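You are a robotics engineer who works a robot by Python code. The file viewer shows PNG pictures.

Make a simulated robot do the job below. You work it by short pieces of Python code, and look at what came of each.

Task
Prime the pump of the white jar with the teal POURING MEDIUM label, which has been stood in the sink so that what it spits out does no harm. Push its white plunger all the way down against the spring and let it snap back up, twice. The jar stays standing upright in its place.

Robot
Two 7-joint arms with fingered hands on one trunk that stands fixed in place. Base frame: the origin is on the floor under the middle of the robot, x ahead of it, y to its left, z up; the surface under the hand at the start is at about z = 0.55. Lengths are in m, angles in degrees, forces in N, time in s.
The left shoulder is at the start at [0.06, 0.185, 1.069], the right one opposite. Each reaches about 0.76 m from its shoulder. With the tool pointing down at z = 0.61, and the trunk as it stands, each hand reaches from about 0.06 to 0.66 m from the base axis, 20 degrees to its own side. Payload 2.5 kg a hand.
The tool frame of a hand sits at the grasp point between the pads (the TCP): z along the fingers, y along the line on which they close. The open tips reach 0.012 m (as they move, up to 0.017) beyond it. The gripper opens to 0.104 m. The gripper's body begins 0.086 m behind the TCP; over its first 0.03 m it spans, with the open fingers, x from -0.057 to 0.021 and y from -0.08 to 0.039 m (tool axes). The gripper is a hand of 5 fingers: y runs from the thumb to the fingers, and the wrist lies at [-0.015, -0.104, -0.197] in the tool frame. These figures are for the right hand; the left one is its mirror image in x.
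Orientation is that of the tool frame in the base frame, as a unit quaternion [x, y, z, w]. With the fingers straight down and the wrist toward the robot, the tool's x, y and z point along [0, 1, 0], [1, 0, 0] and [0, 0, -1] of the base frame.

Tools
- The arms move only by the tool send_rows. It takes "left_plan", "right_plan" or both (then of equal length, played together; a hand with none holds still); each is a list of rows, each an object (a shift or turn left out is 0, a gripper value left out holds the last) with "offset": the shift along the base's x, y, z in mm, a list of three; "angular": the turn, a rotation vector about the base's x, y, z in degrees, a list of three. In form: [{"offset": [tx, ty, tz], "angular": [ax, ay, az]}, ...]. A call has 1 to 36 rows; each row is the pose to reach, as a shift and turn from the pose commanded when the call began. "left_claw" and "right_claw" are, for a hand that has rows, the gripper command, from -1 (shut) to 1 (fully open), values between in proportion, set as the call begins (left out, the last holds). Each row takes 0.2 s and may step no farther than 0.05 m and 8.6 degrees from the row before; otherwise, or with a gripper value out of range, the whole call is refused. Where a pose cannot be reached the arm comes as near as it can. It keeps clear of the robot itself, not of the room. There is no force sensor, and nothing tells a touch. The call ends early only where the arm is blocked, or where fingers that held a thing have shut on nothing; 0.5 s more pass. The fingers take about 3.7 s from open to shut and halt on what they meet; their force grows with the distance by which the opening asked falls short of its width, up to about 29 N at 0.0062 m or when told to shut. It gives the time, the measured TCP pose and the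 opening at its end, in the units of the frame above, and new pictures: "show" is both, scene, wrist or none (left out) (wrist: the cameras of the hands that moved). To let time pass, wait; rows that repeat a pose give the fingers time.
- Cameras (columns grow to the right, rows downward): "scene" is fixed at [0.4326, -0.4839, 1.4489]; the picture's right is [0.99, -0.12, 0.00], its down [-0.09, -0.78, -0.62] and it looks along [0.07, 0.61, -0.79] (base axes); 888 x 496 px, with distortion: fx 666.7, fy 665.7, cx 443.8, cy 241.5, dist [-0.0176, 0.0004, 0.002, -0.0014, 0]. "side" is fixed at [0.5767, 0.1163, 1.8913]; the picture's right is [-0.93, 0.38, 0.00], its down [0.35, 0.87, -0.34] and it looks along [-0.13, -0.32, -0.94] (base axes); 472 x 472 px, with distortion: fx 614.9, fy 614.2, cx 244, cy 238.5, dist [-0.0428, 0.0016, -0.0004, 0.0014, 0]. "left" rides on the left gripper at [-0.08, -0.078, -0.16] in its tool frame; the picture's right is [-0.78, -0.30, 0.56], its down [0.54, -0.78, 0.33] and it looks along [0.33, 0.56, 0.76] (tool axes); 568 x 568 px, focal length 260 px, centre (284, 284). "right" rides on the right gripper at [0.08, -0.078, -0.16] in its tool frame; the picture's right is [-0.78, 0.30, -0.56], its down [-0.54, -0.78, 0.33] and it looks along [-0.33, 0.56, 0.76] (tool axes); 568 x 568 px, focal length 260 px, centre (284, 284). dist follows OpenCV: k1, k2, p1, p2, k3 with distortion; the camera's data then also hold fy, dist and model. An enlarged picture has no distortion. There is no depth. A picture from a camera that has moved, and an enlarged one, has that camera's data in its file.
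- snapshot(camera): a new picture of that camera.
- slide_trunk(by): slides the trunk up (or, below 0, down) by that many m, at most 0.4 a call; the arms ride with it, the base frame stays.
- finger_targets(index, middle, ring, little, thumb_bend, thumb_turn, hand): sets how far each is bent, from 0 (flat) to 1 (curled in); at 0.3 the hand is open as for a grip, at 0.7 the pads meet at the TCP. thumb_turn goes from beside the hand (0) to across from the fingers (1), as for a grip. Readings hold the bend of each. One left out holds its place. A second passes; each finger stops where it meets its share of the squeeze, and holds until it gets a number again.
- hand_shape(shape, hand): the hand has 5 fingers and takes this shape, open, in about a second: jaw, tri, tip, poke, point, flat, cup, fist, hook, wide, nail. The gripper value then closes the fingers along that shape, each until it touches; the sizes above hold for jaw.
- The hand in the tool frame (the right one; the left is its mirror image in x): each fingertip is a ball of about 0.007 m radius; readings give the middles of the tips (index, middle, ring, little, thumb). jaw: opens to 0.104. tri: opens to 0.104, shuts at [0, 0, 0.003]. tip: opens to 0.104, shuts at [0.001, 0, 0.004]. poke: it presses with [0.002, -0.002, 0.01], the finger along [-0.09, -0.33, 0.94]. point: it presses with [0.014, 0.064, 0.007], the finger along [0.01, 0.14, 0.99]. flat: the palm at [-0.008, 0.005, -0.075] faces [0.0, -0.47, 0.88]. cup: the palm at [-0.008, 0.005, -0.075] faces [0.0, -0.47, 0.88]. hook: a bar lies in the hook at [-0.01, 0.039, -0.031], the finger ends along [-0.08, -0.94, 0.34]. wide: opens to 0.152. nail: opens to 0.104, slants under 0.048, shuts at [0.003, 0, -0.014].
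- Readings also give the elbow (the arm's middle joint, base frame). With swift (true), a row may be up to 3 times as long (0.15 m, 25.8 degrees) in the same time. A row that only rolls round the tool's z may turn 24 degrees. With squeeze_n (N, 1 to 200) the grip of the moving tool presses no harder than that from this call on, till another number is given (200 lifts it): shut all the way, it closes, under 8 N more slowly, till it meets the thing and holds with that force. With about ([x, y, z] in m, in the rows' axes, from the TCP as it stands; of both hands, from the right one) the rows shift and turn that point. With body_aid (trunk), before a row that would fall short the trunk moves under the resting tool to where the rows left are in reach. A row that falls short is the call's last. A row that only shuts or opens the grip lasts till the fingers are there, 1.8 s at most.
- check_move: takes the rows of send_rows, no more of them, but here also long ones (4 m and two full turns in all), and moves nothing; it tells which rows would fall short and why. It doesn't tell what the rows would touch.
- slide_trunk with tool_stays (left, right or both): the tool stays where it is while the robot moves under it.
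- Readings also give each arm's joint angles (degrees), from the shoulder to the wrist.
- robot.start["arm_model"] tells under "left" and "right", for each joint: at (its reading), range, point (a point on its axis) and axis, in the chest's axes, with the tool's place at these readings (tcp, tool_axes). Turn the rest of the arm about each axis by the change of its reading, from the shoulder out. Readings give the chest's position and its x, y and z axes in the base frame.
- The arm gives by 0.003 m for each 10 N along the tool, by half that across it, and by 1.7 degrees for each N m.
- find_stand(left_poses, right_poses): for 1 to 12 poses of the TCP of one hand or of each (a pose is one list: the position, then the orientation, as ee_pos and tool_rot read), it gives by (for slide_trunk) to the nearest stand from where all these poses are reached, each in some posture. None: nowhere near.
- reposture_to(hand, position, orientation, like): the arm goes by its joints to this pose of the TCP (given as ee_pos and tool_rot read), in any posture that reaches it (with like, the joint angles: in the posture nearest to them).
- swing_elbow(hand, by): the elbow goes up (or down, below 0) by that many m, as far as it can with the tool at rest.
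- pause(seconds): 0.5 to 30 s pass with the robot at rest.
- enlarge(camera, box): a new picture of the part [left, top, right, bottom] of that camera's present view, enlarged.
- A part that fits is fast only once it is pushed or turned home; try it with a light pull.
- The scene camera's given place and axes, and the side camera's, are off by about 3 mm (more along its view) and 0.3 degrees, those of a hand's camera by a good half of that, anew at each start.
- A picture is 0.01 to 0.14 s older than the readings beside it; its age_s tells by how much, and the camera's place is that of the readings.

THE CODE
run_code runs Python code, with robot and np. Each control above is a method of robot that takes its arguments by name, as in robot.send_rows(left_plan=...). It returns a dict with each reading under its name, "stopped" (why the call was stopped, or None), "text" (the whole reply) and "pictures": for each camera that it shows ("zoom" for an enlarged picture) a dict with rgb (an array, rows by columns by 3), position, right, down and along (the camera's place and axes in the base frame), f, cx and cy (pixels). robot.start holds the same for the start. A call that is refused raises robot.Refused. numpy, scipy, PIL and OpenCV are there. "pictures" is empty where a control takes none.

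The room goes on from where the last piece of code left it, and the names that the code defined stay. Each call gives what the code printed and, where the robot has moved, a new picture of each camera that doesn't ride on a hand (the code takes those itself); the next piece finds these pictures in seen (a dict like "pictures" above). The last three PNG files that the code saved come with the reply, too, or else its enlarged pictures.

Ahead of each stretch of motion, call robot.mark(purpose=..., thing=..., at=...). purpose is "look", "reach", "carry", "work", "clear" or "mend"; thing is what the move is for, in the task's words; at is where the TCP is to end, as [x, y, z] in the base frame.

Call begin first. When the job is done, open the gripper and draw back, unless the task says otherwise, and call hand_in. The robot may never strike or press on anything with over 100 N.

Request:
begin()

```text
The code runs in /workdir/runs/start0.
t: 0.0
left_ee_pos: [0.4818, 0.0717, 1.0029]
left_tool_rot: [0.707, 0.707, 0.0, 0.001]
left_grip_width: 0.1038
left_shape: jaw
left_bend: [0.3, 0.3, 0.3, 0.3, 0.3, 0.97]
left_fingertips: [[-0.0054, 0.0579, 0.0026], [0.0109, 0.0584, 0.0046], [0.0282, 0.0598, 0.0002], [0.0431, 0.0565, -0.0194], [0.0006, -0.0586, 0.0022]]
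left_joint angles: [77.9, 21.9, -45.2, 104.2, 47.1, -115.2, 53.8]
left_elbow: [0.3128, 0.2723, 1.0289]
right_ee_pos: [0.342, -0.2704, 0.9508]
right_tool_rot: [0.707, 0.707, 0.0, 0.0]
right_grip_width: 0.1037
right_shape: jaw
right_bend: [0.3, 0.3, 0.3, 0.3, 0.3, 0.97]
right_fingertips: [[0.0063, 0.0584, 0.0033], [-0.0115, 0.0592, 0.0039], [-0.0282, 0.0585, 0.0002], [-0.0423, 0.0571, -0.019], [0.0003, -0.0584, 0.0019]]
right_joint angles: [6.6, 76.8, 23.2, 139.8, 76.8, -93.7, 43.4]
right_elbow: [0.0849, -0.4489, 1.0177]
trunk travel left (down, up): [-0.464, 0.476]
chest position: [-0.0008, -0.0003, 1.0687]
chest axes: [[1.0, -0.0002, 0.0], [0.0002, 1.0, 0.0], [0.0, 0.0, 1.0]]
at 0 s; pictures: scene, side
```

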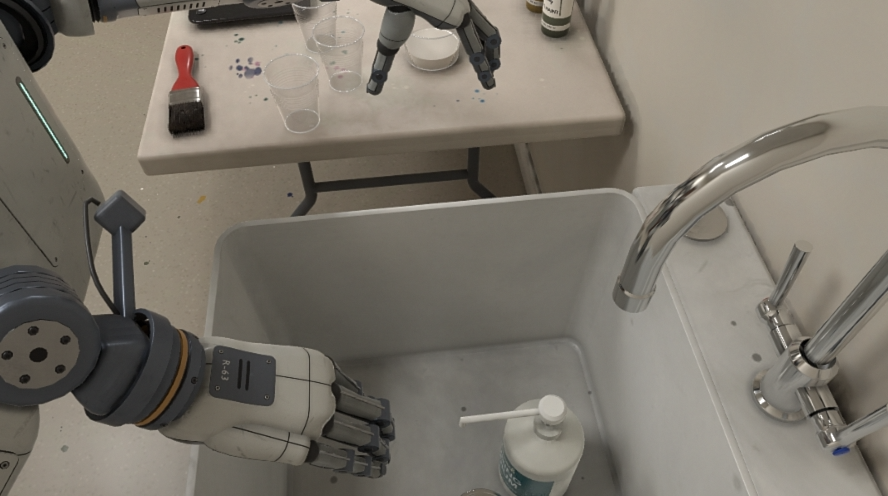

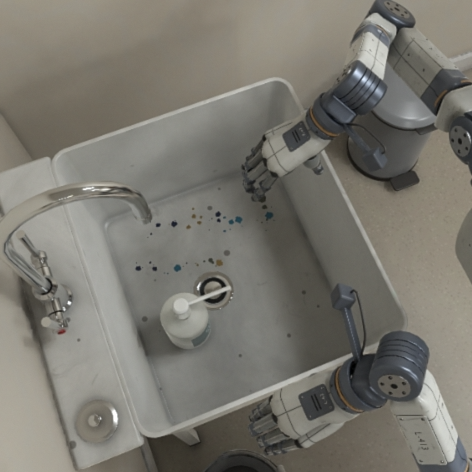

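```python
from PIL import Image
print(robot.start.keys())
print(robot.start['arm_model'])
z1=robot.enlarge(camera='scene',box=[440,376,600,496])
z2=robot.enlarge(camera='side',box=[145,265,245,365])
for z in (z1,z2):
    print({k:v for k,v in z['pictures']['zoom'].items() if k!='rgb'}, z['pictures']['zoom']['rgb'].shape)
```

```text
dict_keys(['stopped', 'text', 't', 'left_ee_pos', 'left_tool_rot', 'left_grip_width', 'left_shape', 'left_bend', 'left_fingertips', 'left_joint angles', 'left_elbow', 'right_ee_pos', 'right_tool_rot', 'right_grip_width', 'right_shape', 'right_bend', 'right_fingertips', 'right_joint angles', 'right_elbow', 'trunk travel left (down, up)', 'chest position', 'chest axes', 'pictures', 'arm_model'])
{'left': {'at': [77.88, 21.88, -45.21, 104.21, 47.1, -115.17, 53.75], 'range': [[-66.0, 170.0], [-23.0, 147.0], [-147.0, 147.0], [2.0, 144.0], [-164.0, 164.0], [-115.0, 115.0], [-172.0, 172.0]], 'point': [[0.06, 0.1262, 0.0], [0.06, 0.185, 0.0], [0.1335, 0.2152, -0.0158], [0.3131, 0.2725, -0.0399], [0.3469, 0.2157, 0.0145], [0.3772, 0.0867, 0.1314], [0.4103, 0.0867, 0.0875]], 'axis': [[0.0, -1.0, 0.0], [0.2099, 0.0, 0.9777], [-0.9073, -0.3727, 0.1948], [0.1078, -0.6537, -0.7491], [-0.1714, 0.73, -0.6617], [-0.6441, -0.5912, -0.4854], [-0.6018, 0.0, 0.7986]], 'slides': [False, False, False, False, False, False, False], 'tcp': [0.4817, 0.0717, -0.0658], 'tool_axes': [[0.0001, 1.0, 0.0001], [1.0, -0.0001, 0.0], [0.0, 0.0001, -1.0]]}, 'right': {'at': [6.64, 76.82, 23.23, 139.79, 76.78, -93.68, 43.36], 'range': [[-66.0, 170.0], [-23.0, 147.0], [-147.0, 147.0], [2.0, 144.0], [-164.0, 164.0], [-115.0, 115.0], [-172.0, 172.0]], 'point': [[0.06, -0.1262, 0.0], [0.06, -0.185, 0.0], [0.0621, -0.2639, -0.0183], [0.0845, -0.4497, -0.0514], [0.1431, -0.4066, -0.0063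], [0.2386, -0.2854, 0.0799], [0.2717, -0.2854, 0.036]], 'axis': [[0.0, -1.0, 0.0], [-0.9933, 0.0, -0.1156], [0.0264, -0.9737, -0.2265], [-0.4952, -0.2095, 0.8432], [0.5405, 0.6855, 0.4878], [0.5489, -0.7267, 0.4131], [0.6016, 0.0003, -0.7988]], 'slides': [False, False, False, False, False, False, False], 'tcp': [0.343, -0.2703, -0.1173], 'tool_axes': [[-0.0006, 1.0, -0.0001], [1.0, 0.0006, -0.0003], [-0.0003, -0.0001, -1.0]]}}
{'position': array([ 0.4326, -0.4839,  1.4489]), 'right': array([ 0.9929, -0.1186,  0.    ]), 'down': array([-0.0934, -0.7819, -0.6164]), 'along': array([ 0.0731,  0.6121, -0.7874]), 'f': 2753.1, 'cx': 127.9, 'cy': -556.1, 'age_s': 0.048} (498, 888, 3)
{'position': array([0.5767, 0.1163, 1.8913]), 'right': array([-0.9265,  0.3762,  0.    ]), 'down': array([ 0.3535,  0.8707, -0.3419]), 'along': array([-0.1286, -0.3168, -0.9397]), 'f': 2884.2, 'cx': 466.8, 'cy': -124.5, 'age_s': 0.049} (472, 472, 3)
at 0 s; pictures: 002_zoom.png, 003_zoom.png
```

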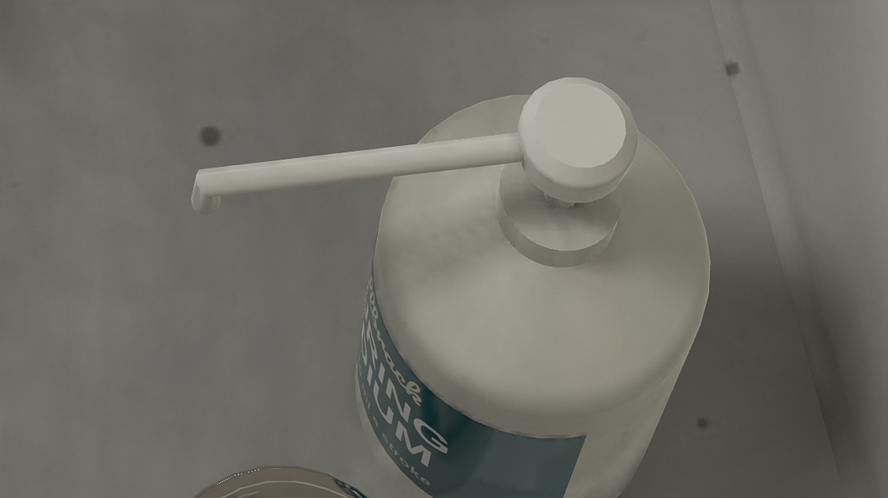

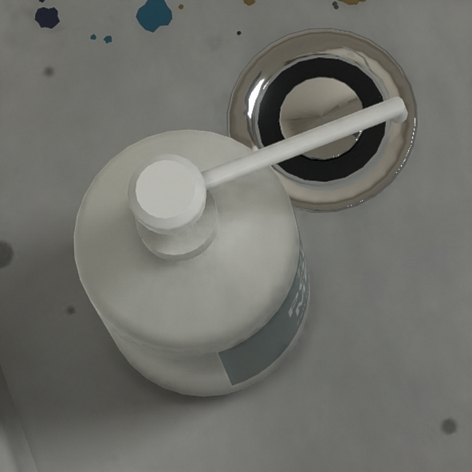

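```python
sl=robot.snapshot(camera='left'); sr=robot.snapshot(camera='right')
Image.fromarray(sl['pictures']['left']['rgb']).save('l.png');Image.fromarray(sr['pictures']['right']['rgb']).save('r.png')
for z in (sl['pictures']['left'],sr['pictures']['right']):
    print({k:v for k,v in z.items() if k!='rgb'})
```

```text
{'position': array([ 0.4047, -0.0085,  1.1625]), 'right': array([-0.2954, -0.7762, -0.5569]), 'down': array([-0.7776,  0.5341, -0.332 ]), 'along': array([ 0.5551,  0.335 , -0.7613]), 'f': 260.1, 'cx': 284.0, 'cy': 284.0, 'age_s': 0.019}
{'position': array([ 0.2643, -0.1899,  1.1105]), 'right': array([ 0.2969, -0.7762,  0.5561]), 'down': array([-0.7764, -0.5353, -0.3327]), 'along': array([ 0.5559, -0.3329, -0.7616]), 'f': 260.1, 'cx': 284.0, 'cy': 284.0, 'age_s': 0.042}
at 0 s; pictures: l.png, r.png
```

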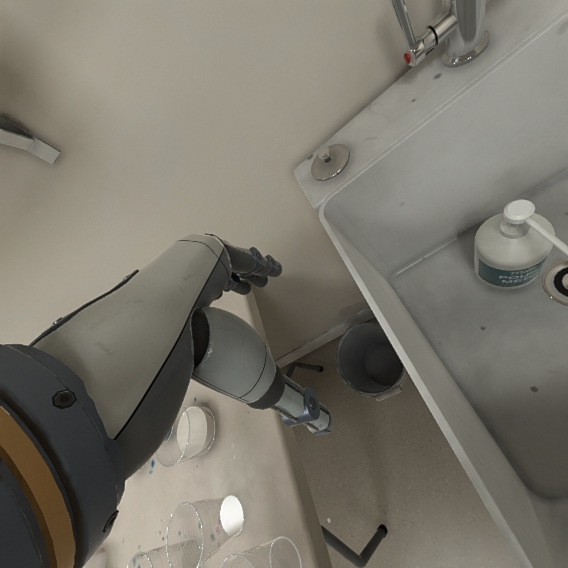

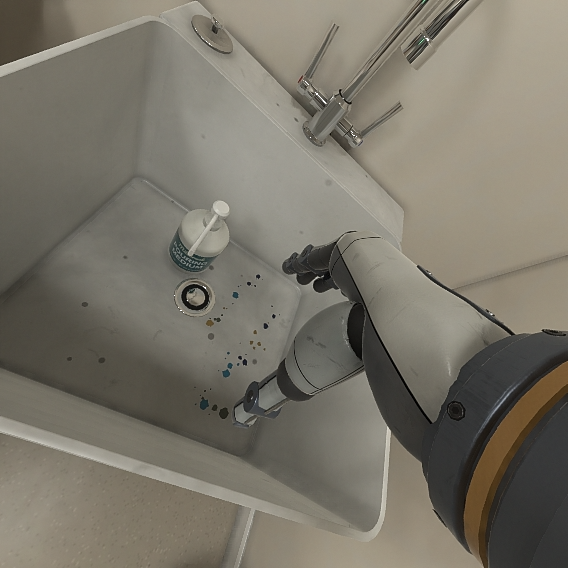

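```python
z3=robot.enlarge(camera='left',box=[468,190,568,295])
z4=robot.enlarge(camera='right',box=[150,185,250,285])
Z=[z['pictures']['zoom'] for z in (z1,z2,z3,z4)]
for z in Z[2:]:
    print({k:v for k,v in z.items() if k!='rgb'}, z['rgb'].shape)
```

```text
{'position': array([ 0.4047, -0.0085,  1.1625]), 'right': array([-0.2954, -0.7762, -0.5569]), 'down': array([-0.7776,  0.5341, -0.332 ]), 'along': array([ 0.5551,  0.335 , -0.7613]), 'f': 1407.0, 'cx': -968.3, 'cy': 508.5, 'age_s': 0.019} (568, 568, 3)
{'position': array([ 0.2643, -0.1899,  1.1105]), 'right': array([ 0.2969, -0.7762,  0.5561]), 'down': array([-0.7764, -0.5353, -0.3327]), 'along': array([ 0.5559, -0.3329, -0.7616]), 'f': 1477.4, 'cx': 761.1, 'cy': 562.3, 'age_s': 0.042} (568, 568, 3)
at 0 s; pictures: 006_zoom.png, 007_zoom.png
```

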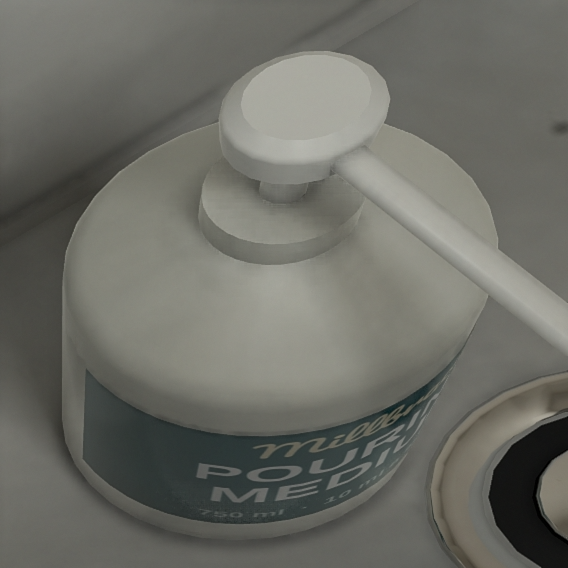

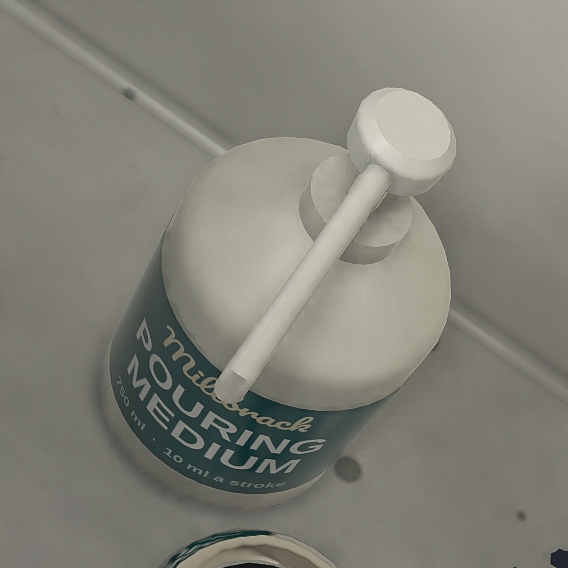

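```python
import cv2
def ray(c,u,v):
    if 'dist' in c:
        K=np.array([[c['f'],0,c['cx']],[0,c.get('fy',c['f']),c['cy']],[0,0,1]])
        x,y=cv2.undistortPoints(np.array([[[u,v]]],float),K,np.array(c['dist'],float))[0,0]
    else:
        x=(u-c['cx'])/c['f'];y=(v-c['cy'])/c['f']
    d=c['along']+x*c['right']+y*c['down'];return np.array(c['position']),d/np.linalg.norm(d)
def tri(obs):
    A=np.zeros((3,3));b=np.zeros(3);rs=[ray(*o) for o in obs]
    for p,d in rs:
        M=np.eye(3)-np.outer(d,d);A+=M;b+=M@p
    X=np.linalg.solve(A,b)
    return X.round(4),[round(float(np.linalg.norm(np.cross(X-p,d))),4) for p,d in rs]
def proj(c,X):
    X=np.atleast_2d(X)-c['position'];x=X@c['right']/(X@c['along']);y=X@c['down']/(X@c['along'])
    if 'dist' in c:
        k1,k2,p1,p2,k3=c['dist'];r=x*x+y*y;s=1+k1*r+k2*r*r
        x,y=x*s+2*p1*x*y+p2*(r+2*x*x),y*s+p1*(r+2*y*y)+2*p2*x*y
    return np.c_[c['f']*x+c['cx'],c.get('fy',c['f'])*y+c['cy']]
def onz(c,u,v,z):
    p,d=ray(c,u,v);return (p+d*(z-p[2])/d[2]).round(4)
top=[(Z[0],581,125),(Z[1],166,188),(Z[2],306,96),(Z[3],413,125)]
print('top',tri(top),tri(top[2:]),tri(top[:2]))
print('spout',tri([(Z[0],204,178),(Z[1],399,105),(Z[3],236,378)]))
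S=robot.start['pictures'];L=sl['pictures']['left'];Rr=sr['pictures']['right']
print({k:v for k,v in S['scene'].items() if k!='rgb'})
print('faucet end',tri([(S['scene'],632,300),(S['side'],144,218),(Rr,413,58)]))
print('faucet base',tri([(S['scene'],780,395),(S['side'],57,298),(Rr,315,133),(L,465,48)]))
print('rim far-left',tri([(S['scene'],632,191),(S['side'],143,434),(Rr,160,16),(L,319,208)]))
print('rim near-left',tri([(S['scene'],222,229),(S['side'],406,327)]))
print('rim near-right',tri([(Rr,378,537),(S['side'],283,79)]))
print('drain',tri([(Rr,194,297),(S['side'],213,290)]))
```

```text
top (array([ 0.5858, -0.1887,  0.7555]), [0.0043, 0.0018, 0.0029, 0.0028]) (array([ 0.5802, -0.1871,  0.7618]), [0.0015, 0.0015]) (array([ 0.587 , -0.1889,  0.756 ]), [0.0031, 0.0031])
spout (array([ 0.4853, -0.187 ,  0.7427]), [0.0034, 0.0024, 0.0018])
{'position': array([ 0.4326, -0.4839,  1.4489]), 'right': array([ 0.9929, -0.1186,  0.    ]), 'down': array([-0.0934, -0.7819, -0.6164]), 'along': array([ 0.0731,  0.6121, -0.7874]), 'f': 666.7, 'cx': 443.8, 'cy': 241.5, 'fy': 665.7, 'dist': array([-0.0176,  0.0004,  0.002 , -0.0014,  0.    ]), 'model': 'radial', 'age_s': 0.048}
faucet end (array([ 0.5885, -0.249 ,  1.0635]), [0.0028, 0.0032, 0.0008])
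faucet base (array([ 0.7782, -0.2499,  0.8638]), [0.0036, 0.0017, 0.0036, 0.0024])
rim far-left (array([0.7133, 0.0221, 0.8596]), [0.0062, 0.0044, 0.0051, 0.0031])
rim near-left (array([0.2399, 0.0209, 0.861 ]), [0.001, 0.001])
rim near-right (array([ 0.2375, -0.5149,  0.8574]), [0.0005, 0.0005])
drain (array([ 0.5037, -0.2446,  0.5522]), [0.0025, 0.0025])
at 0 s; pictures: none, as the robot has not moved
```

```python
def overlay(c,ctr,circs,name=None,s=1):
    im=cv2.resize(np.clip(c['rgb']*1.35,0,255).astype(np.uint8),None,fx=s,fy=s,interpolation=cv2.INTER_CUBIC)
    a=np.linspace(0,2*np.pi,60)
    for (dz,r,col) in circs:
        P=np.c_[ctr[0]+r*np.cos(a),ctr[1]+r*np.sin(a),ctr[2]+dz+0*a]
        for u,v in proj(c,P)*s: cv2.circle(im,(int(round(u)),int(round(v))),1,col,-1)
    return im
circs=[(0,0.0135,(255,0,0)),(-0.004,0.017,(0,200,0)),(-0.016,0.017,(0,0,255)),(-0.040,0.019,(255,0,255)),(-0.052,0.019,(255,255,0)),(-0.203,0.053,(0,255,255))]
ims=[]
for o in top:
    ctr=onz(*o,0.757);print(ctr)
    im=overlay(o[0],ctr,circs,s=2)
    u,v=o[1]*2,o[2]*2
    im=np.pad(im,((300,300),(300,300),(0,0)))
    ims.append(im[v+300-150:v+300+400,u+300-275:u+300+275])
Image.fromarray(np.vstack([np.hstack(ims[:2]),np.hstack(ims[2:])])).save('o.png')
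```

```text
[ 0.5897 -0.1901  0.757 ]
[ 0.584  -0.1876  0.757 ]
[ 0.5836 -0.1906  0.757 ]
[ 0.5829 -0.1861  0.757 ]
at 0 s; pictures: o.png
```

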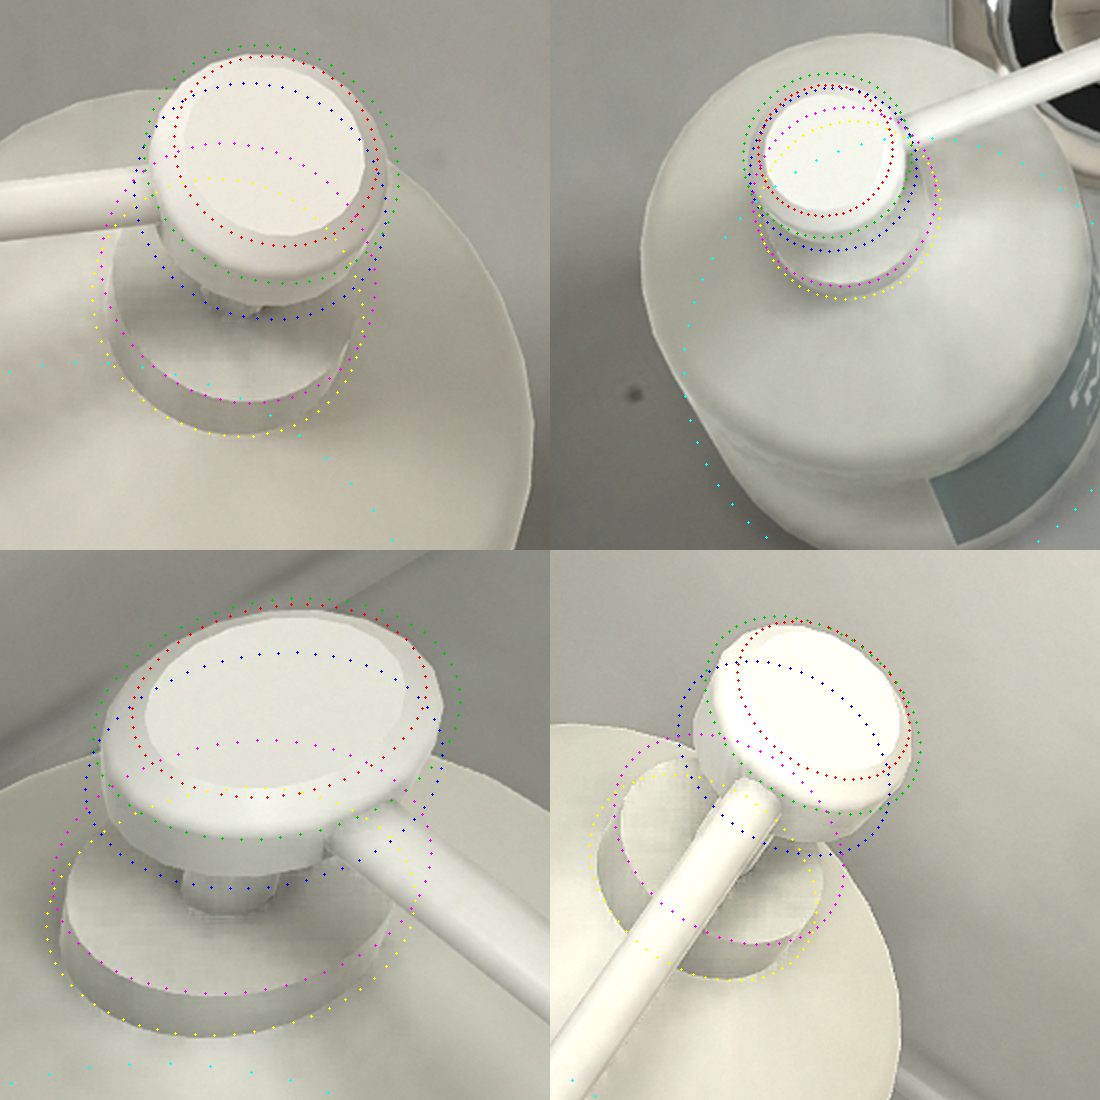

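```python
from scipy.spatial.transform import Rotation as Rot
st=robot.start
p0=np.array(st['right_ee_pos']);R0=Rot.from_quat(st['right_tool_rot'])
fd=R0.apply(np.array([-0.09,-0.33,0.94]));fd/=np.linalg.norm(fd)
ax=np.cross(fd,[0,0,-1]);ang=np.degrees(np.arcsin(np.linalg.norm(ax)));print(ax/np.linalg.norm(ax)*ang)
TOP=np.array([0.584,-0.188,0.757])
for rv in ([0,-18,0],[5,-19,0],[0,-12,0]):
  for yaw in (0,20):
    Rd=Rot.from_euler('z',yaw,degrees=True)*Rot.from_rotvec(rv,degrees=True)
    R1=Rd*R0
    tipc=R1.apply([0.002,0,0.003])
    hover=TOP+[0,0,0.007+0.03]-tipc
    rows=[{'offset':list((hover-p0)*1000),'angular':list(Rd.as_rotvec(degrees=True))},{'offset':list((hover-p0-[0,0,0.07])*1000),'angular':list(Rd.as_rotvec(degrees=True))}]
    r=robot.check_move(right_plan=rows)
    print(rv,yaw,hover,hover+R1.apply([-0.015,-0.104,-0.197]),r)
```

```text
[  5.26122375 -19.29115374   0.        ]
[0, -18, 0] 0 [ 0.58307295 -0.19        0.79685317] [ 0.42328672 -0.205       0.95207354] {'stopped': None, 'text': 'every row is in reach\nright fingertips at the last pose, as now bent (base frame): [[0.64, -0.184, 0.743], [0.641, -0.201, 0.742], [0.64, -0.218, 0.746], [0.632, -0.233, 0.763], [0.529, -0.19, 0.707]]', 'every row is in reach': '', 'right fingertips at the last pose, as now bent (base frame)': [[0.64, -0.184, 0.743], [0.641, -0.201, 0.742], [0.64, -0.218, 0.746], [0.632, -0.233, 0.763], [0.529, -0.19, 0.707]], 'pictures': {}}
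[0, -18, 0] 20 [ 0.5838129  -0.19019646  0.79685317] [ 0.43879326 -0.25894195  0.95207354] {'stopped': None, 'text': 'every row is in reach\nright fingertips at the last pose, as now bent (base frame): [[0.635, -0.165, 0.743], [0.642, -0.181, 0.742], [0.647, -0.197, 0.746], [0.645, -0.214, 0.763], [0.533, -0.209, 0.707]]', 'every row is in reach': '', 'right fingertips at the last pose, as now bent (base frame)': [[0.635, -0.165, 0.743], [0.642, -0.181, 0.742], [0.647, -0.197, 0.746], [0.645, -0.214, 0.763], [0.533, -0.209, 0.707]], 'pictures': {}}
[5, -19, 0] 0 [ 0.5830532  -0.19024916  0.79665422] [ 0.42087564 -0.22055904  0.94708609] {'stopped': None, 'text': 'every row is in reach\nright fingertips at the last pose, as now bent (base frame): [[0.64, -0.185, 0.744], [0.641, -0.202, 0.742], [0.64, -0.219, 0.744], [0.632, -0.235, 0.76], [0.529, -0.189, 0.706]]', 'every row is in reach': '', 'right fingertips at the last pose, as now bent (base frame)': [[0.64, -0.185, 0.744], [0.641, -0.202, 0.742], [0.64, -0.219, 0.744], [0.632, -0.235, 0.76], [0.529, -0.189, 0.706]], 'pictures': {}}
[5, -19, 0] 20 [ 0.58387956 -0.19043734  0.79665422] [ 0.44184909 -0.27438731  0.94708609] {'stopped': None, 'text': 'every row is in reach\nright fingertips at the last pose, as now bent (base frame): [[0.635, -0.166, 0.744], [0.643, -0.181, 0.742], [0.648, -0.198, 0.744], [0.646, -0.216, 0.76], [0.533, -0.208, 0.706]]', 'every row is in reach': '', 'right fingertips at the last pose, as now bent (base frame)': [[0.635, -0.166, 0.744], [0.643, -0.181, 0.742], [0.648, -0.198, 0.744], [0.646, -0.216, 0.76], [0.533, -0.208, 0.706]], 'pictures': {}}
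[0, -12, 0] 0 [ 0.58337626 -0.19        0.79693444] [ 0.44069031 -0.205       0.9680067 ] {'stopped': None, 'text': 'every row is in reach\nright fingertips at the last pose, as now bent (base frame): [[0.642, -0.184, 0.737], [0.643, -0.201, 0.736], [0.642, -0.218, 0.74], [0.636, -0.233, 0.758], [0.527, -0.19, 0.713]]', 'every row is in reach': '', 'right fingertips at the last pose, as now bent (base frame)': [[0.642, -0.184, 0.737], [0.643, -0.201, 0.736], [0.642, -0.218, 0.74], [0.636, -0.233, 0.758], [0.527, -0.19, 0.713]], 'pictures': {}}
[0, -12, 0] 20 [ 0.58409792 -0.19009272  0.79693444] [ 0.45514729 -0.25298957  0.9680067 ] {'stopped': None, 'text': 'every row is in reach\nright fingertips at the last pose, as now bent (base frame): [[0.637, -0.165, 0.737], [0.644, -0.18, 0.736], [0.649, -0.197, 0.74], [0.649, -0.213, 0.758], [0.531, -0.21, 0.713]]', 'every row is in reach': '', 'right fingertips at the last pose, as now bent (base frame)': [[0.637, -0.165, 0.737], [0.644, -0.18, 0.736], [0.649, -0.197, 0.74], [0.649, -0.213, 0.758], [0.531, -0.21, 0.713]], 'pictures': {}}
at 0 s; pictures: scene, side
```

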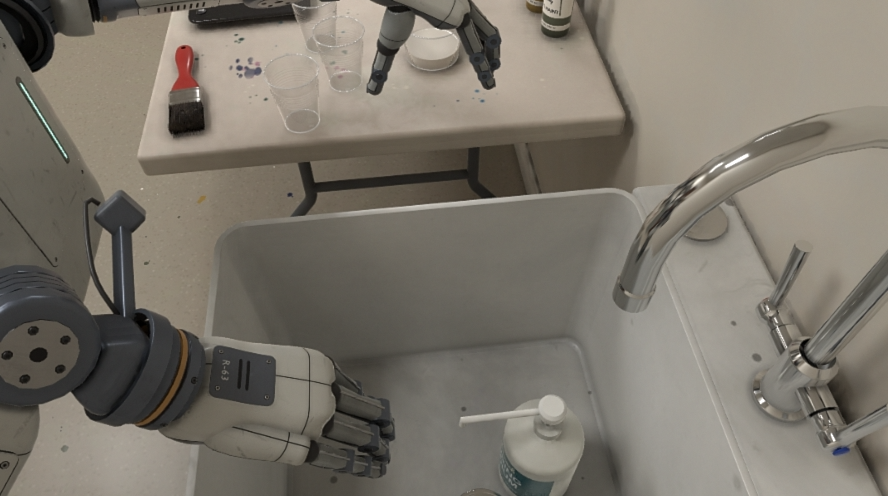

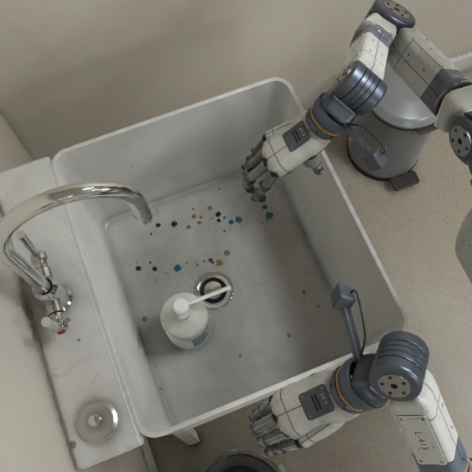

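```python
M=st['arm_model']['right'];chest=np.array(st['chest position'])
def fk(q):
    Rm=np.eye(3);t=np.zeros(3);pts=[];axs=[]
    for i in range(7):
        p=np.array(M['point'][i]);a=np.array(M['axis'][i])
        pts.append(Rm@p+t);axs.append(Rm@a)
        Ri=Rot.from_rotvec(a*np.radians(q[i]-M['at'][i])).as_matrix()
        t=Rm@(p-Ri@p)+t;Rm=Rm@Ri
    return Rm@np.array(M['tcp'])+t,Rm@np.array(M['tool_axes']).T,np.array(pts),np.array(axs)
def ik(q,p,R):
    q=np.array(q,float)
    for _ in range(30):
        P,Rm,pts,axs=fk(q)
        e=np.r_[p-P,Rot.from_matrix(R.as_matrix()@Rm.T).as_rotvec()]
        J=np.vstack([np.cross(axs,P-pts).T,axs.T])
        q+=np.degrees(J.T@np.linalg.solve(J@J.T+1e-5*np.eye(6),e))
    return q
for rv,yaw in (([5,-19,0],0),([5,-19,0],20),([5,-15,0],10),([5,-12,0],15),([0,0,0],0)):
    Rd=Rot.from_euler('z',yaw,degrees=True)*Rot.from_rotvec(rv,degrees=True)
    q=M['at'];hover=TOP+[0,0,0.04]
    for s in np.linspace(0,1,20):
        q=ik(q,p0+(hover-p0)*s-chest,Rot.from_rotvec(Rd.as_rotvec()*s)*R0)
    e1=fk(q)[2][3]+chest
    q=ik(q,hover-[0,0,0.06]-chest,Rd*R0)
    print(rv,yaw,q.round(),e1.round(3),(fk(q)[2][[3,5]]+chest).round(3).tolist())
```

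```text
[5, -19, 0] 0 [-91. 138.  51.  89.   5. -35. 118.] [ 0.263 -0.361  1.097] [[0.271, -0.353, 1.053], [0.421, -0.218, 0.887]]
[5, -19, 0] 20 [ 33.  39. -35.  80.  55. -36.  -2.] [ 0.198 -0.357  0.911] [[0.191, -0.345, 0.894], [0.442, -0.272, 0.887]]
[5, -15, 0] 10 [-92. 135.  56.  84.  16. -20.  97.] [ 0.258 -0.367  1.1  ] [[0.263, -0.363, 1.049], [0.44, -0.245, 0.898]]
[5, -12, 0] 15 [-90. 137.  53.  80.  35. -12.  78.] [ 0.264 -0.356  1.114] [[0.268, -0.358, 1.057], [0.454, -0.255, 0.906]]
[0, 0, 0] 0 [-78. 154.  35.  76.  66. -24.  78.] [ 0.29  -0.306  1.141] [[0.304, -0.295, 1.104], [0.48, -0.203, 0.934]]
at 0 s; pictures: none, as the robot has not moved
```

```python
R1=Rot.from_euler('z',10,degrees=True)*Rot.from_rotvec([4,-15,0],degrees=True)*R0
cmd={'p':p0.copy(),'R':R0}
def show(r):
    for k in ('t','stopped','right_ee_pos','right_tool_rot','right_bend','right_fingertips','right_joint angles','right_elbow','chest position'): print(k,r.get(k))
    print('index tip',(np.array(r['right_ee_pos'])+Rot.from_quat(r['right_tool_rot']).apply(r['right_fingertips'][0])).round(4),'cmd',cmd['p'].round(4))
def go(p,R=None,n=5,ease=True,**kw):
    R=cmd['R'] if R is None else R
    d=np.array(p)-cmd['p'];rv=(R*cmd['R'].inv()).as_rotvec(degrees=True)
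    ss=np.arange(1,n+1)/n
    if ease: ss=0.5*ss+0.5*(3*ss**2-2*ss**3)
    r=robot.send_rows(right_plan=[{'offset':(d*1000*s).tolist(),'angular':(rv*s).tolist()} for s in ss],**kw)
    cmd['p']=np.array(p,float);cmd['R']=R
    show(r);return r
A=np.array([0.565,-0.193,0.83])
robot.mark(purpose='reach',thing='white plunger of the POURING MEDIUM jar',at=A.tolist())
r=robot.hand_shape(shape='poke',hand='right');show(r)
r=go(A,R1,n=9,show='wrist')
Image.fromarray(r['pictures']['right']['rgb']).save('r.png')
```

```text
t 1.6
stopped None
right_ee_pos [0.342, -0.2703, 0.9509]
right_tool_rot [0.707, 0.707, 0.0, 0.0]
right_bend [0.66, 0.9, 0.93, 0.93, 1.0, 0.93]
right_fingertips [[0.0022, 0.0064, 0.0056], [-0.0087, -0.0026, -0.0413], [-0.0255, -0.0067, -0.0508], [-0.0378, -0.0091, -0.0572], [0.0106, 0.0013, -0.0364]]
right_joint angles [6.6, 76.8, 23.3, 139.8, 76.8, -93.7, 43.4]
right_elbow [0.0849, -0.4489, 1.0177]
chest position [-0.0008, -0.0003, 1.0687]
index tip [ 0.3484 -0.2681  0.9453] cmd [ 0.342  -0.2704  0.9508]
t 3.9
stopped None
right_ee_pos [0.5654, -0.1907, 0.8303]
right_tool_rot [0.637, 0.759, 0.122, 0.057]
right_bend [0.71, 0.93, 0.95, 0.96, 1.0, 1.0]
right_fingertips [[0.0021, -0.0009, 0.0028], [-0.0092, -0.0031, -0.0461], [-0.0255, -0.0073, -0.0554], [-0.0367, -0.0092, -0.0623], [0.0064, -0.0034, -0.0407]]
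right_joint angles [-66.4, 132.6, 40.3, 99.3, 33.0, -22.9, 91.0]
right_elbow [0.2405, -0.3729, 1.1295]
chest position [-0.0002, -0.0003, 1.0684]
index tip [ 0.5648 -0.1885  0.8275] cmd [ 0.565 -0.193  0.83 ]
at 4 s; pictures: scene, side, r.png
```

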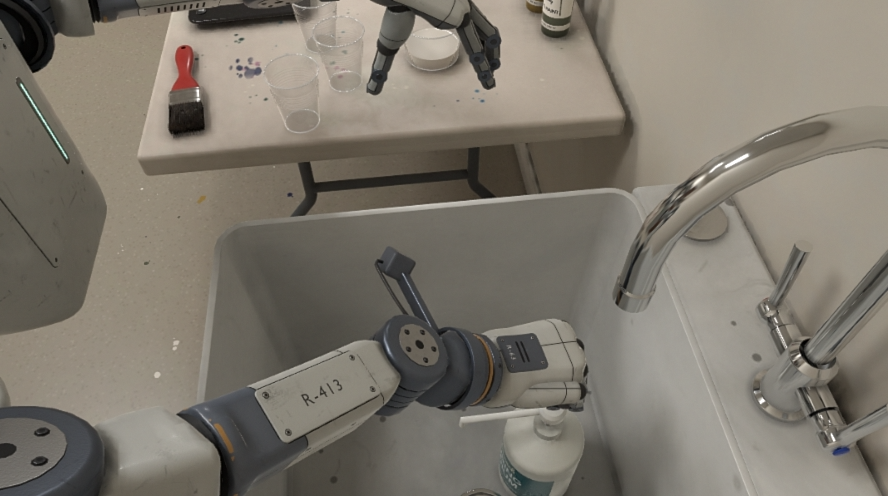

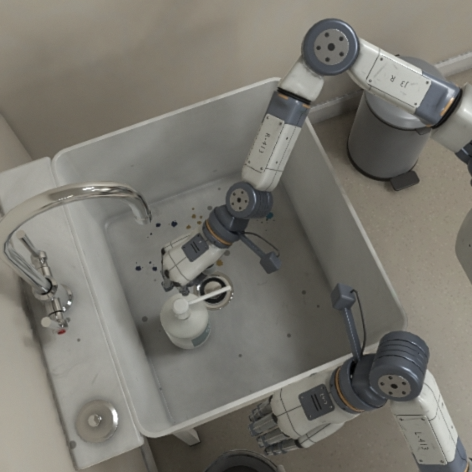

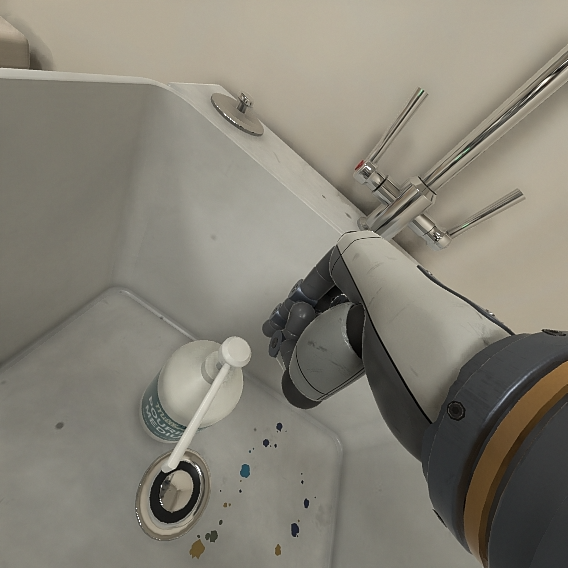

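```python
y1=robot.enlarge(camera='right',box=[195,295,295,395])
y2=robot.enlarge(camera='left',box=[468,150,568,250])
y3=robot.enlarge(camera='side',box=[145,255,225,335])
Y=[y['pictures']['zoom'] for y in (y1,y2,y3)]
print(y1['text'])
tip=np.array(r['right_ee_pos'])+Rot.from_quat(r['right_tool_rot']).apply(r['right_fingertips'][0])
for c in Y: print(proj(c,tip),proj(c,TOP))
print((Rot.from_quat(r['right_tool_rot'])*R1.inv()).as_rotvec(degrees=True))
print(robot.check_move(right_plan=[{'offset':[19,3,-50]},{'offset':[19,3,-70]},{'offset':[19,3,-105]}])['text'])
```

```text
5.68 times; it has an f, cx and cy of its own
[[441.03212505 204.53209168]] [[254.7813957  308.89982039]]
[[408.79504976 190.62780199]] [[280.74940435 333.45392657]]
[[242.10733735 212.52145121]] [[206.15370722 292.80897614]]
[-0.01188564  0.04548849 -0.00978625]
right hand would fall short: row 1, 2, 3 (row 1: joint 1, 2 at its end (1 is at the shoulder); short by 0.011 m and 0.0 degrees; another posture of the arm reaches the last pose; with body_aid the robot looks for a place from which the rows are in reach)
right fingertips at the last pose, as now bent (base frame): [[0.584, -0.188, 0.723], [0.571, -0.205, 0.769], [0.57, -0.222, 0.775], [0.568, -0.235, 0.781], [0.571, -0.189, 0.765]]
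at 4 s; pictures: scene, side, 018_zoom.png, 019_zoom.png, 020_zoom.png
```

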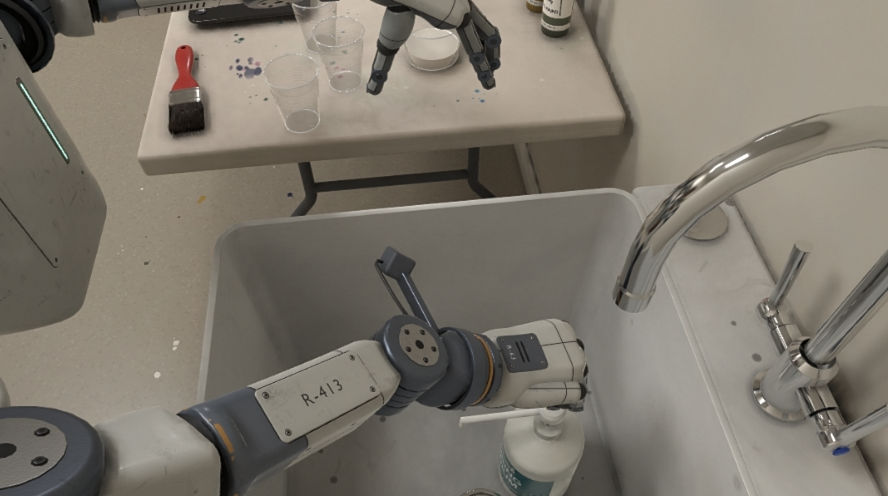

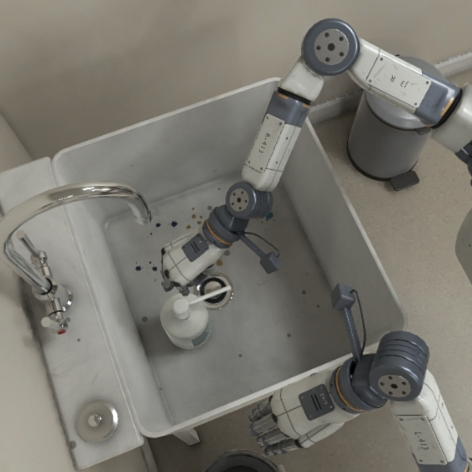

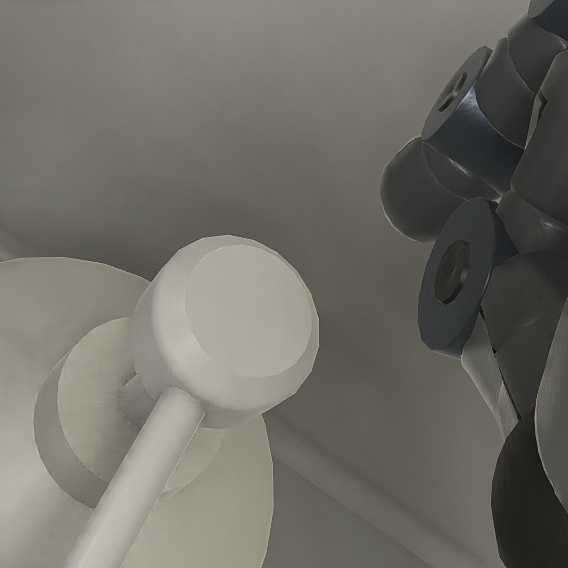

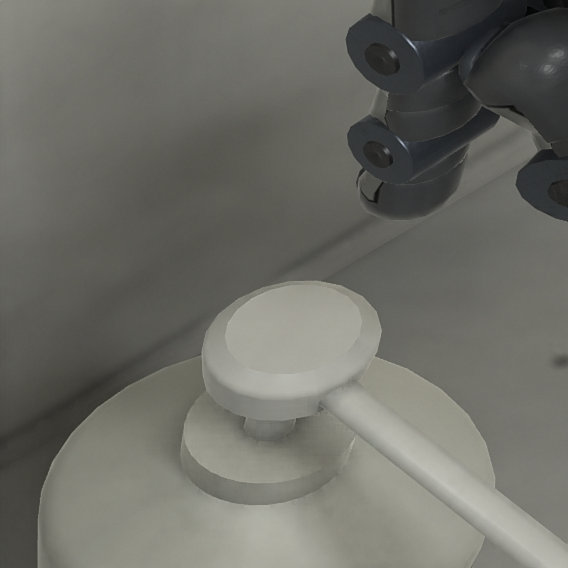

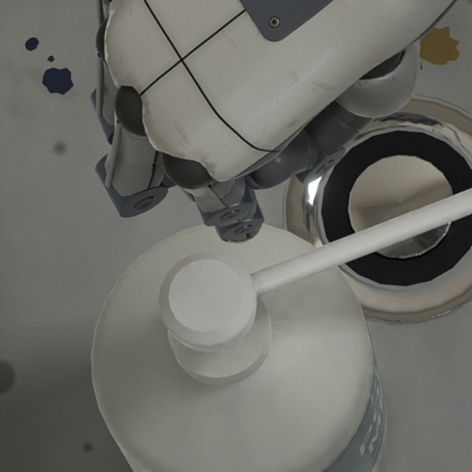

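```python
from scipy.optimize import least_squares
q0=np.array(r['right_joint angles']);print(fk(q0)[0]+chest,fk(q0)[2][3]+chest)
def best(p,R,dz):
    # largest q1 on this branch
    out=None;q=q0.copy()
    for q1 in np.arange(-110,-20,2.):
        def f(x):
            P,Rm,_,_=fk(np.r_[q1,x]);return np.r_[(P+chest+[0,0,dz]-p),0.2*Rot.from_matrix(R.as_matrix()@Rm.T).as_rotvec()]
        s=least_squares(f,q0[1:])
        if s.cost<1e-9: out=np.r_[q1,s.x]
    return None if out is None else out.round()
B=np.array([0.584,-0.19,0.728])
for rv,yaw in (([4,-15,0],10),([4,-15,0],35),([0,-5,0],30)):
    R=Rot.from_euler('z',yaw,degrees=True)*Rot.from_rotvec(rv,degrees=True)*R0
    for dz in (-0.05,-0.1,-0.13,-0.16):
        print(rv,yaw,dz,best(B,R,dz))
print('table corner',tri([(S['scene'],626,121),(L,250,292)]))
print('cup rim',tri([(S['scene'],291,70),(L,185,535)]),'cup base',tri([(S['scene'],302,120),(L,231,516)]))
print('top',tri([(Z[3],413,125),(Y[0],249,310)]),tri(top+[(Y[0],249,310)]*3))
```

```text
[ 0.56482412 -0.19190586  0.83135881] [ 0.2415349  -0.37529243  1.13167566]
[4, -15, 0] 10 -0.05 [-66. 157.  13.  89. -23. -21. 172.]
[4, -15, 0] 10 -0.1 [-56. 160.   8.  93. -28. -18. 181.]
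[4, -15, 0] 10 -0.13 [-52. 154.  14.  95.  -8. -12. 156.]
[4, -15, 0] 10 -0.16 [-46. 158.   9.  96. -26. -10. 180.]
[4, -15, 0] 35 -0.05 [-72. 151.  17.  73.  65.  24.  60.]
[4, -15, 0] 35 -0.1 [-62. 153.  10.  77.  64.  26.  66.]
[4, -15, 0] 35 -0.13 [-58. 149.  15.  79.  47.  23.  80.]
[4, -15, 0] 35 -0.16 [-52. 156.   5.  80.  57.  29.  78.]
[0, -5, 0] 30 -0.05 [-68. 157.  15.  74.  45.  13.  86.]
[0, -5, 0] 30 -0.1 [-60. 155.  16.  78.  22.  15. 109.]
[0, -5, 0] 30 -0.13 [-54. 163.   5.  79.  44.  21.  97.]
[0, -5, 0] 30 -0.16 [-50. 162.   6.  79.  32.  22. 109.]
table corner (array([0.8344, 0.3315, 0.6643]), [0.0201, 0.0201])
cup rim (array([ 0.4301, -0.4272,  1.4433]), [0.0297, 0.0297]) cup base (array([0.3438, 0.3206, 0.7964]), [0.0461, 0.0461])
top (array([ 0.581 , -0.1864,  0.7596]), [0.0004, 0.0004]) (array([ 0.5857, -0.1884,  0.7544]), [0.0046, 0.0016, 0.0034, 0.0023, 0.0008, 0.0008, 0.0008])
at 4 s; pictures: none, as the robot has not moved
```

```python
rng=np.array(M['range'])
def best(p,R,dz):
    out=(-99,None);x0=np.delete(q0,1)
    for q2 in np.arange(130,150,1.):
        def f(x):
            P,Rm,_,_=fk(np.insert(x,1,q2));return np.r_[(P+chest+[0,0,dz]-p),0.2*Rot.from_matrix(R.as_matrix()@Rm.T).as_rotvec()]
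        s=least_squares(f,x0)
        if s.cost<1e-9:
            q=np.insert(s.x,1,q2);m=min((q-rng[:,0]).min(),(rng[:,1]-q).min())
            if m>out[0]: out=(round(m,1),q.round())
    return out
for rv,yaw in (([4,-15,0],10),([4,-15,0],20),([4,-19,0],10),([4,-15,0],0),([0,-8,0],10)):
    R=Rot.from_euler('z',yaw,degrees=True)*Rot.from_rotvec(rv,degrees=True)*R0
    for dz in (-0.08,-0.1,-0.12,-0.15):
        print(rv,yaw,dz,best(B,R,dz))
a=robot.enlarge(camera='scene',box=[130,0,640,200])
b=robot.enlarge(camera='left',box=[110,368,330,568])
Ca,Cb=a['pictures']['zoom'],b['pictures']['zoom']
```

```text
[4, -15, 0] 10 -0.08 (np.float64(1.1), array([-65., 145.,  27.,  92.,   7., -17., 128.]))
[4, -15, 0] 10 -0.1 (np.float64(3.8), array([-62., 143.,  28.,  93.,  19., -16., 115.]))
[4, -15, 0] 10 -0.12 (np.float64(6.0), array([-60., 141.,  31.,  95.,  32., -16., 101.]))
[4, -15, 0] 10 -0.15 (np.float64(8.9), array([-57., 138.,  35.,  96.,  51., -18.,  81.]))
[4, -15, 0] 20 -0.08 (np.float64(1.0), array([-65., 145.,  24.,  87., 132.,   8.,  -3.]))
[4, -15, 0] 20 -0.1 (np.float64(3.7), array([-62., 143.,  26.,  88., -32.,  -4., 160.]))
[4, -15, 0] 20 -0.12 (np.float64(6.0), array([-60., 141.,  28.,  90.,  30.,  -3.,  97.]))
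[4, -15, 0] 20 -0.15 (np.float64(9.0), array([-57., 138.,  32.,  91.,  90.,  -7.,  35.]))
[4, -19, 0] 10 -0.08 (np.float64(1.0), array([-65., 145.,  24.,  94.,  -8., -22., 143.]))
[4, -19, 0] 10 -0.1 (np.float64(3.9), array([-62., 143.,  26.,  96.,   0., -20., 134.]))
[4, -19, 0] 10 -0.12 (np.float64(6.0), array([-59., 141.,  28.,  97.,  10., -19., 123.]))
[4, -19, 0] 10 -0.15 (np.float64(9.1), array([-57., 137.,  33.,  99.,  30., -19., 101.]))
[4, -15, 0] 0 -0.08 (np.float64(0.2), array([-66., 146.,  30.,  95.,  22., -28., 121.]))
[4, -15, 0] 0 -0.1 (np.float64(2.7), array([-63., 144.,  32.,  97.,  29., -29., 113.]))
[4, -15, 0] 0 -0.12 (np.float64(4.8), array([-61., 142.,  34.,  98.,  36., -29., 105.]))
[4, -15, 0] 0 -0.15 (np.float64(7.4), array([-59., 139.,  39.,  99.,  45., -32.,  93.]))
[0, -8, 0] 10 -0.08 (np.float64(0.0), array([-66., 146.,  33.,  88.,  53., -18.,  81.]))
[0, -8, 0] 10 -0.1 (np.float64(2.1), array([-64., 144.,  35.,  89.,  61., -21.,  71.]))
[0, -8, 0] 10 -0.12 (np.float64(4.0), array([-61., 143.,  36.,  90.,  68., -22.,  65.]))
[0, -8, 0] 10 -0.15 (np.float64(6.4), array([-60., 140.,  41.,  91.,  75., -28.,  55.]))
at 4 s; pictures: 023_zoom.png, 024_zoom.png
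```

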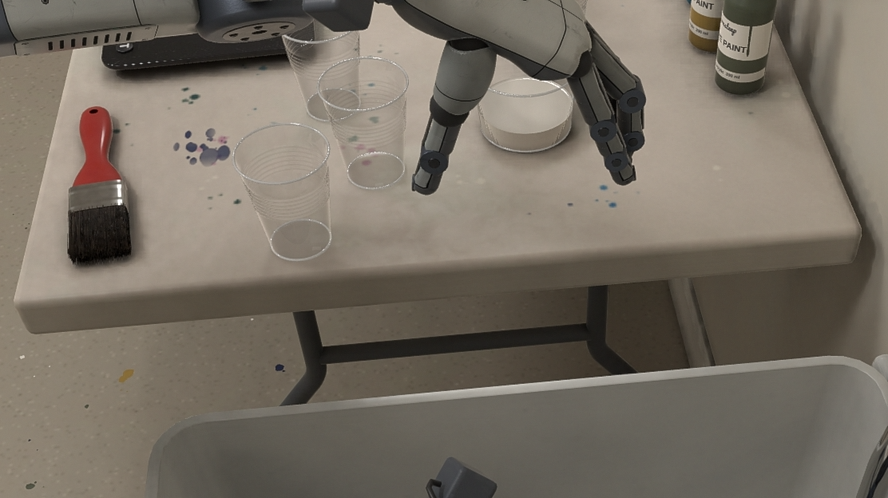

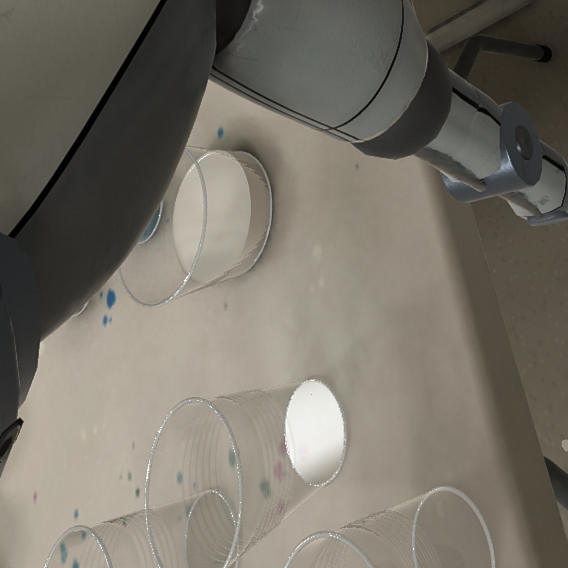

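```python
cb=tri([(Ca,375,170),(Cb,316,432)]);cr=tri([(Ca,363,83),(Cb,194,492)])
print('cup2 base',cb,'rim',cr)
print('cup1 rim',onz(Ca,282,153,cr[0][2]),'table edge',onz(Ca,15,298,cb[0][2]),onz(Ca,860,230,cb[0][2]))
print('sink rim left outer',onz(Ca,500,385,0.86))
```

```text
cup2 base (array([0.3739, 0.4074, 0.7544]), [0.0028, 0.0028]) rim (array([0.3767, 0.37  , 0.8748]), [0.0029, 0.0029])
cup1 rim [0.314  0.2825 0.8748] table edge [0.0674 0.272  0.7544] [0.8068 0.2708 0.7544]
sink rim left outer [0.4629 0.0325 0.86  ]
at 4 s; pictures: none, as the robot has not moved
```

```python
robot.mark(purpose='reach',thing='white plunger of the POURING MEDIUM jar',at=[0.584,-0.19,0.778])
r=robot.slide_trunk(by=-0.14,tool_stays='both');print(r['text'])
print(robot.check_move(right_plan=[{'offset':[19,1,-50]},{'offset':[19,1,-70]},{'offset':[19,1,-90]},{'offset':[19,1,-110]}])['text'])
```

```text
t: 6.6
left_ee_pos: [0.4813, 0.0715, 1.0034]
left_tool_rot: [0.708, 0.707, 0.0, 0.001]
left_grip_width: 0.1038
left_shape: jaw
left_bend: [0.3, 0.3, 0.3, 0.3, 0.3, 0.97]
left_fingertips: [[-0.0054, 0.0579, 0.0026], [0.0109, 0.0584, 0.0046], [0.0282, 0.0598, 0.0002], [0.0431, 0.0565, -0.0194], [0.0006, -0.0586, 0.0022]]
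left_joint angles: [107.2, 19.0, -52.7, 81.0, 64.3, -115.2, 49.8]
left_elbow: [0.3063, 0.2578, 1.0193]
right_ee_pos: [0.566, -0.1926, 0.8323]
right_tool_rot: [0.638, 0.758, 0.123, 0.058]
right_grip_width: 0.0
right_shape: poke
right_bend: [0.71, 0.93, 0.95, 0.96, 1.0, 1.0]
right_fingertips: [[0.0021, -0.0009, 0.0028], [-0.0092, -0.0031, -0.0461], [-0.0255, -0.0073, -0.0554], [-0.0367, -0.0092, -0.0623], [0.0064, -0.0034, -0.0407]]
right_joint angles: [-33.7, 146.2, 19.0, 100.0, 90.8, -12.7, 55.4]
right_elbow: [0.203, -0.3314, 1.107]
trunk travel left (down, up): [-0.324, 0.616]
chest position: [-0.0004, -0.001, 0.9288]
chest axes: [[1.0, 0.0, 0.0001], [0.0, 1.0, 0.0], [-0.0001, 0.0, 1.0]]
every row is in reach
right fingertips at the last pose, as now bent (base frame): [[0.584, -0.189, 0.718], [0.571, -0.206, 0.765], [0.569, -0.223, 0.771], [0.568, -0.236, 0.776], [0.571, -0.19, 0.76]]
at 7 s; pictures: scene, side
```

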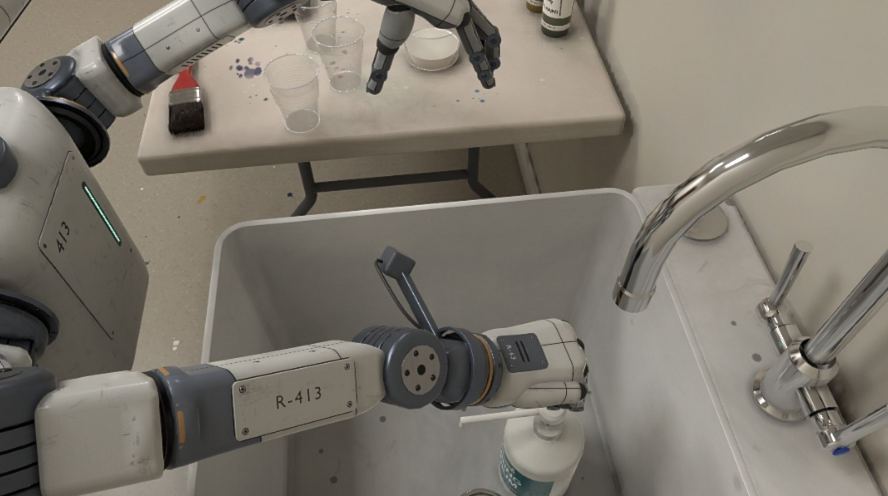

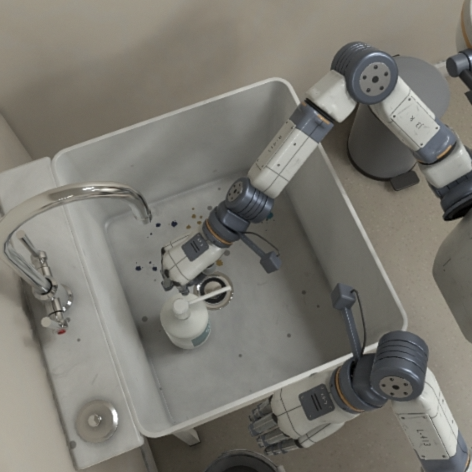

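```python
tipoff=R1.apply([0.0021,-0.0009,0.0028])
H=np.array([0.584,-0.188,0.776])-tipoff
robot.mark(purpose='reach',thing='white plunger of the POURING MEDIUM jar',at=H.round(4).tolist())
r=go(H,n=4)
def look():
    y1=robot.enlarge(camera='right',box=[200,285,310,395])
    y2=robot.enlarge(camera='left',box=[478,170,568,260])
    y3=robot.enlarge(camera='side',box=[145,270,225,350])
    return [y['pictures']['zoom'] for y in (y1,y2,y3)]
def tipof(r): return np.array(r['right_ee_pos'])+Rot.from_quat(r['right_tool_rot']).apply(r['right_fingertips'][0])
W=look();tip=tipof(r)
for c in W: print(proj(c,tip),proj(c,TOP))
```

```text
t 7.8
stopped None
right_ee_pos [0.5866, -0.1893, 0.7799]
right_tool_rot [0.638, 0.758, 0.122, 0.058]
right_bend [0.71, 0.93, 0.95, 0.96, 1.0, 1.0]
right_fingertips [[0.0021, -0.0009, 0.0028], [-0.0092, -0.0031, -0.0461], [-0.0255, -0.0073, -0.0554], [-0.0367, -0.0092, -0.0623], [0.0064, -0.0034, -0.0407]]
right_joint angles [-49.4, 140.1, 31.5, 95.4, 68.6, -17.9, 67.6]
right_elbow [0.2308, -0.3508, 1.0563]
chest position [0.0008, -0.0004, 0.9303]
index tip [ 0.586  -0.1871  0.7771] cmd [ 0.5846 -0.1902  0.7788]
[[384.18144823 246.28425667]] [[313.55403387 317.87756538]]
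[[248.3120099  187.48287353]] [[248.79039776 245.30219642]]
[[195.14118027 194.26861932]] [[206.45370722 204.50897614]]
at 8 s; pictures: scene, side, 029_zoom.png, 030_zoom.png, 031_zoom.png
```

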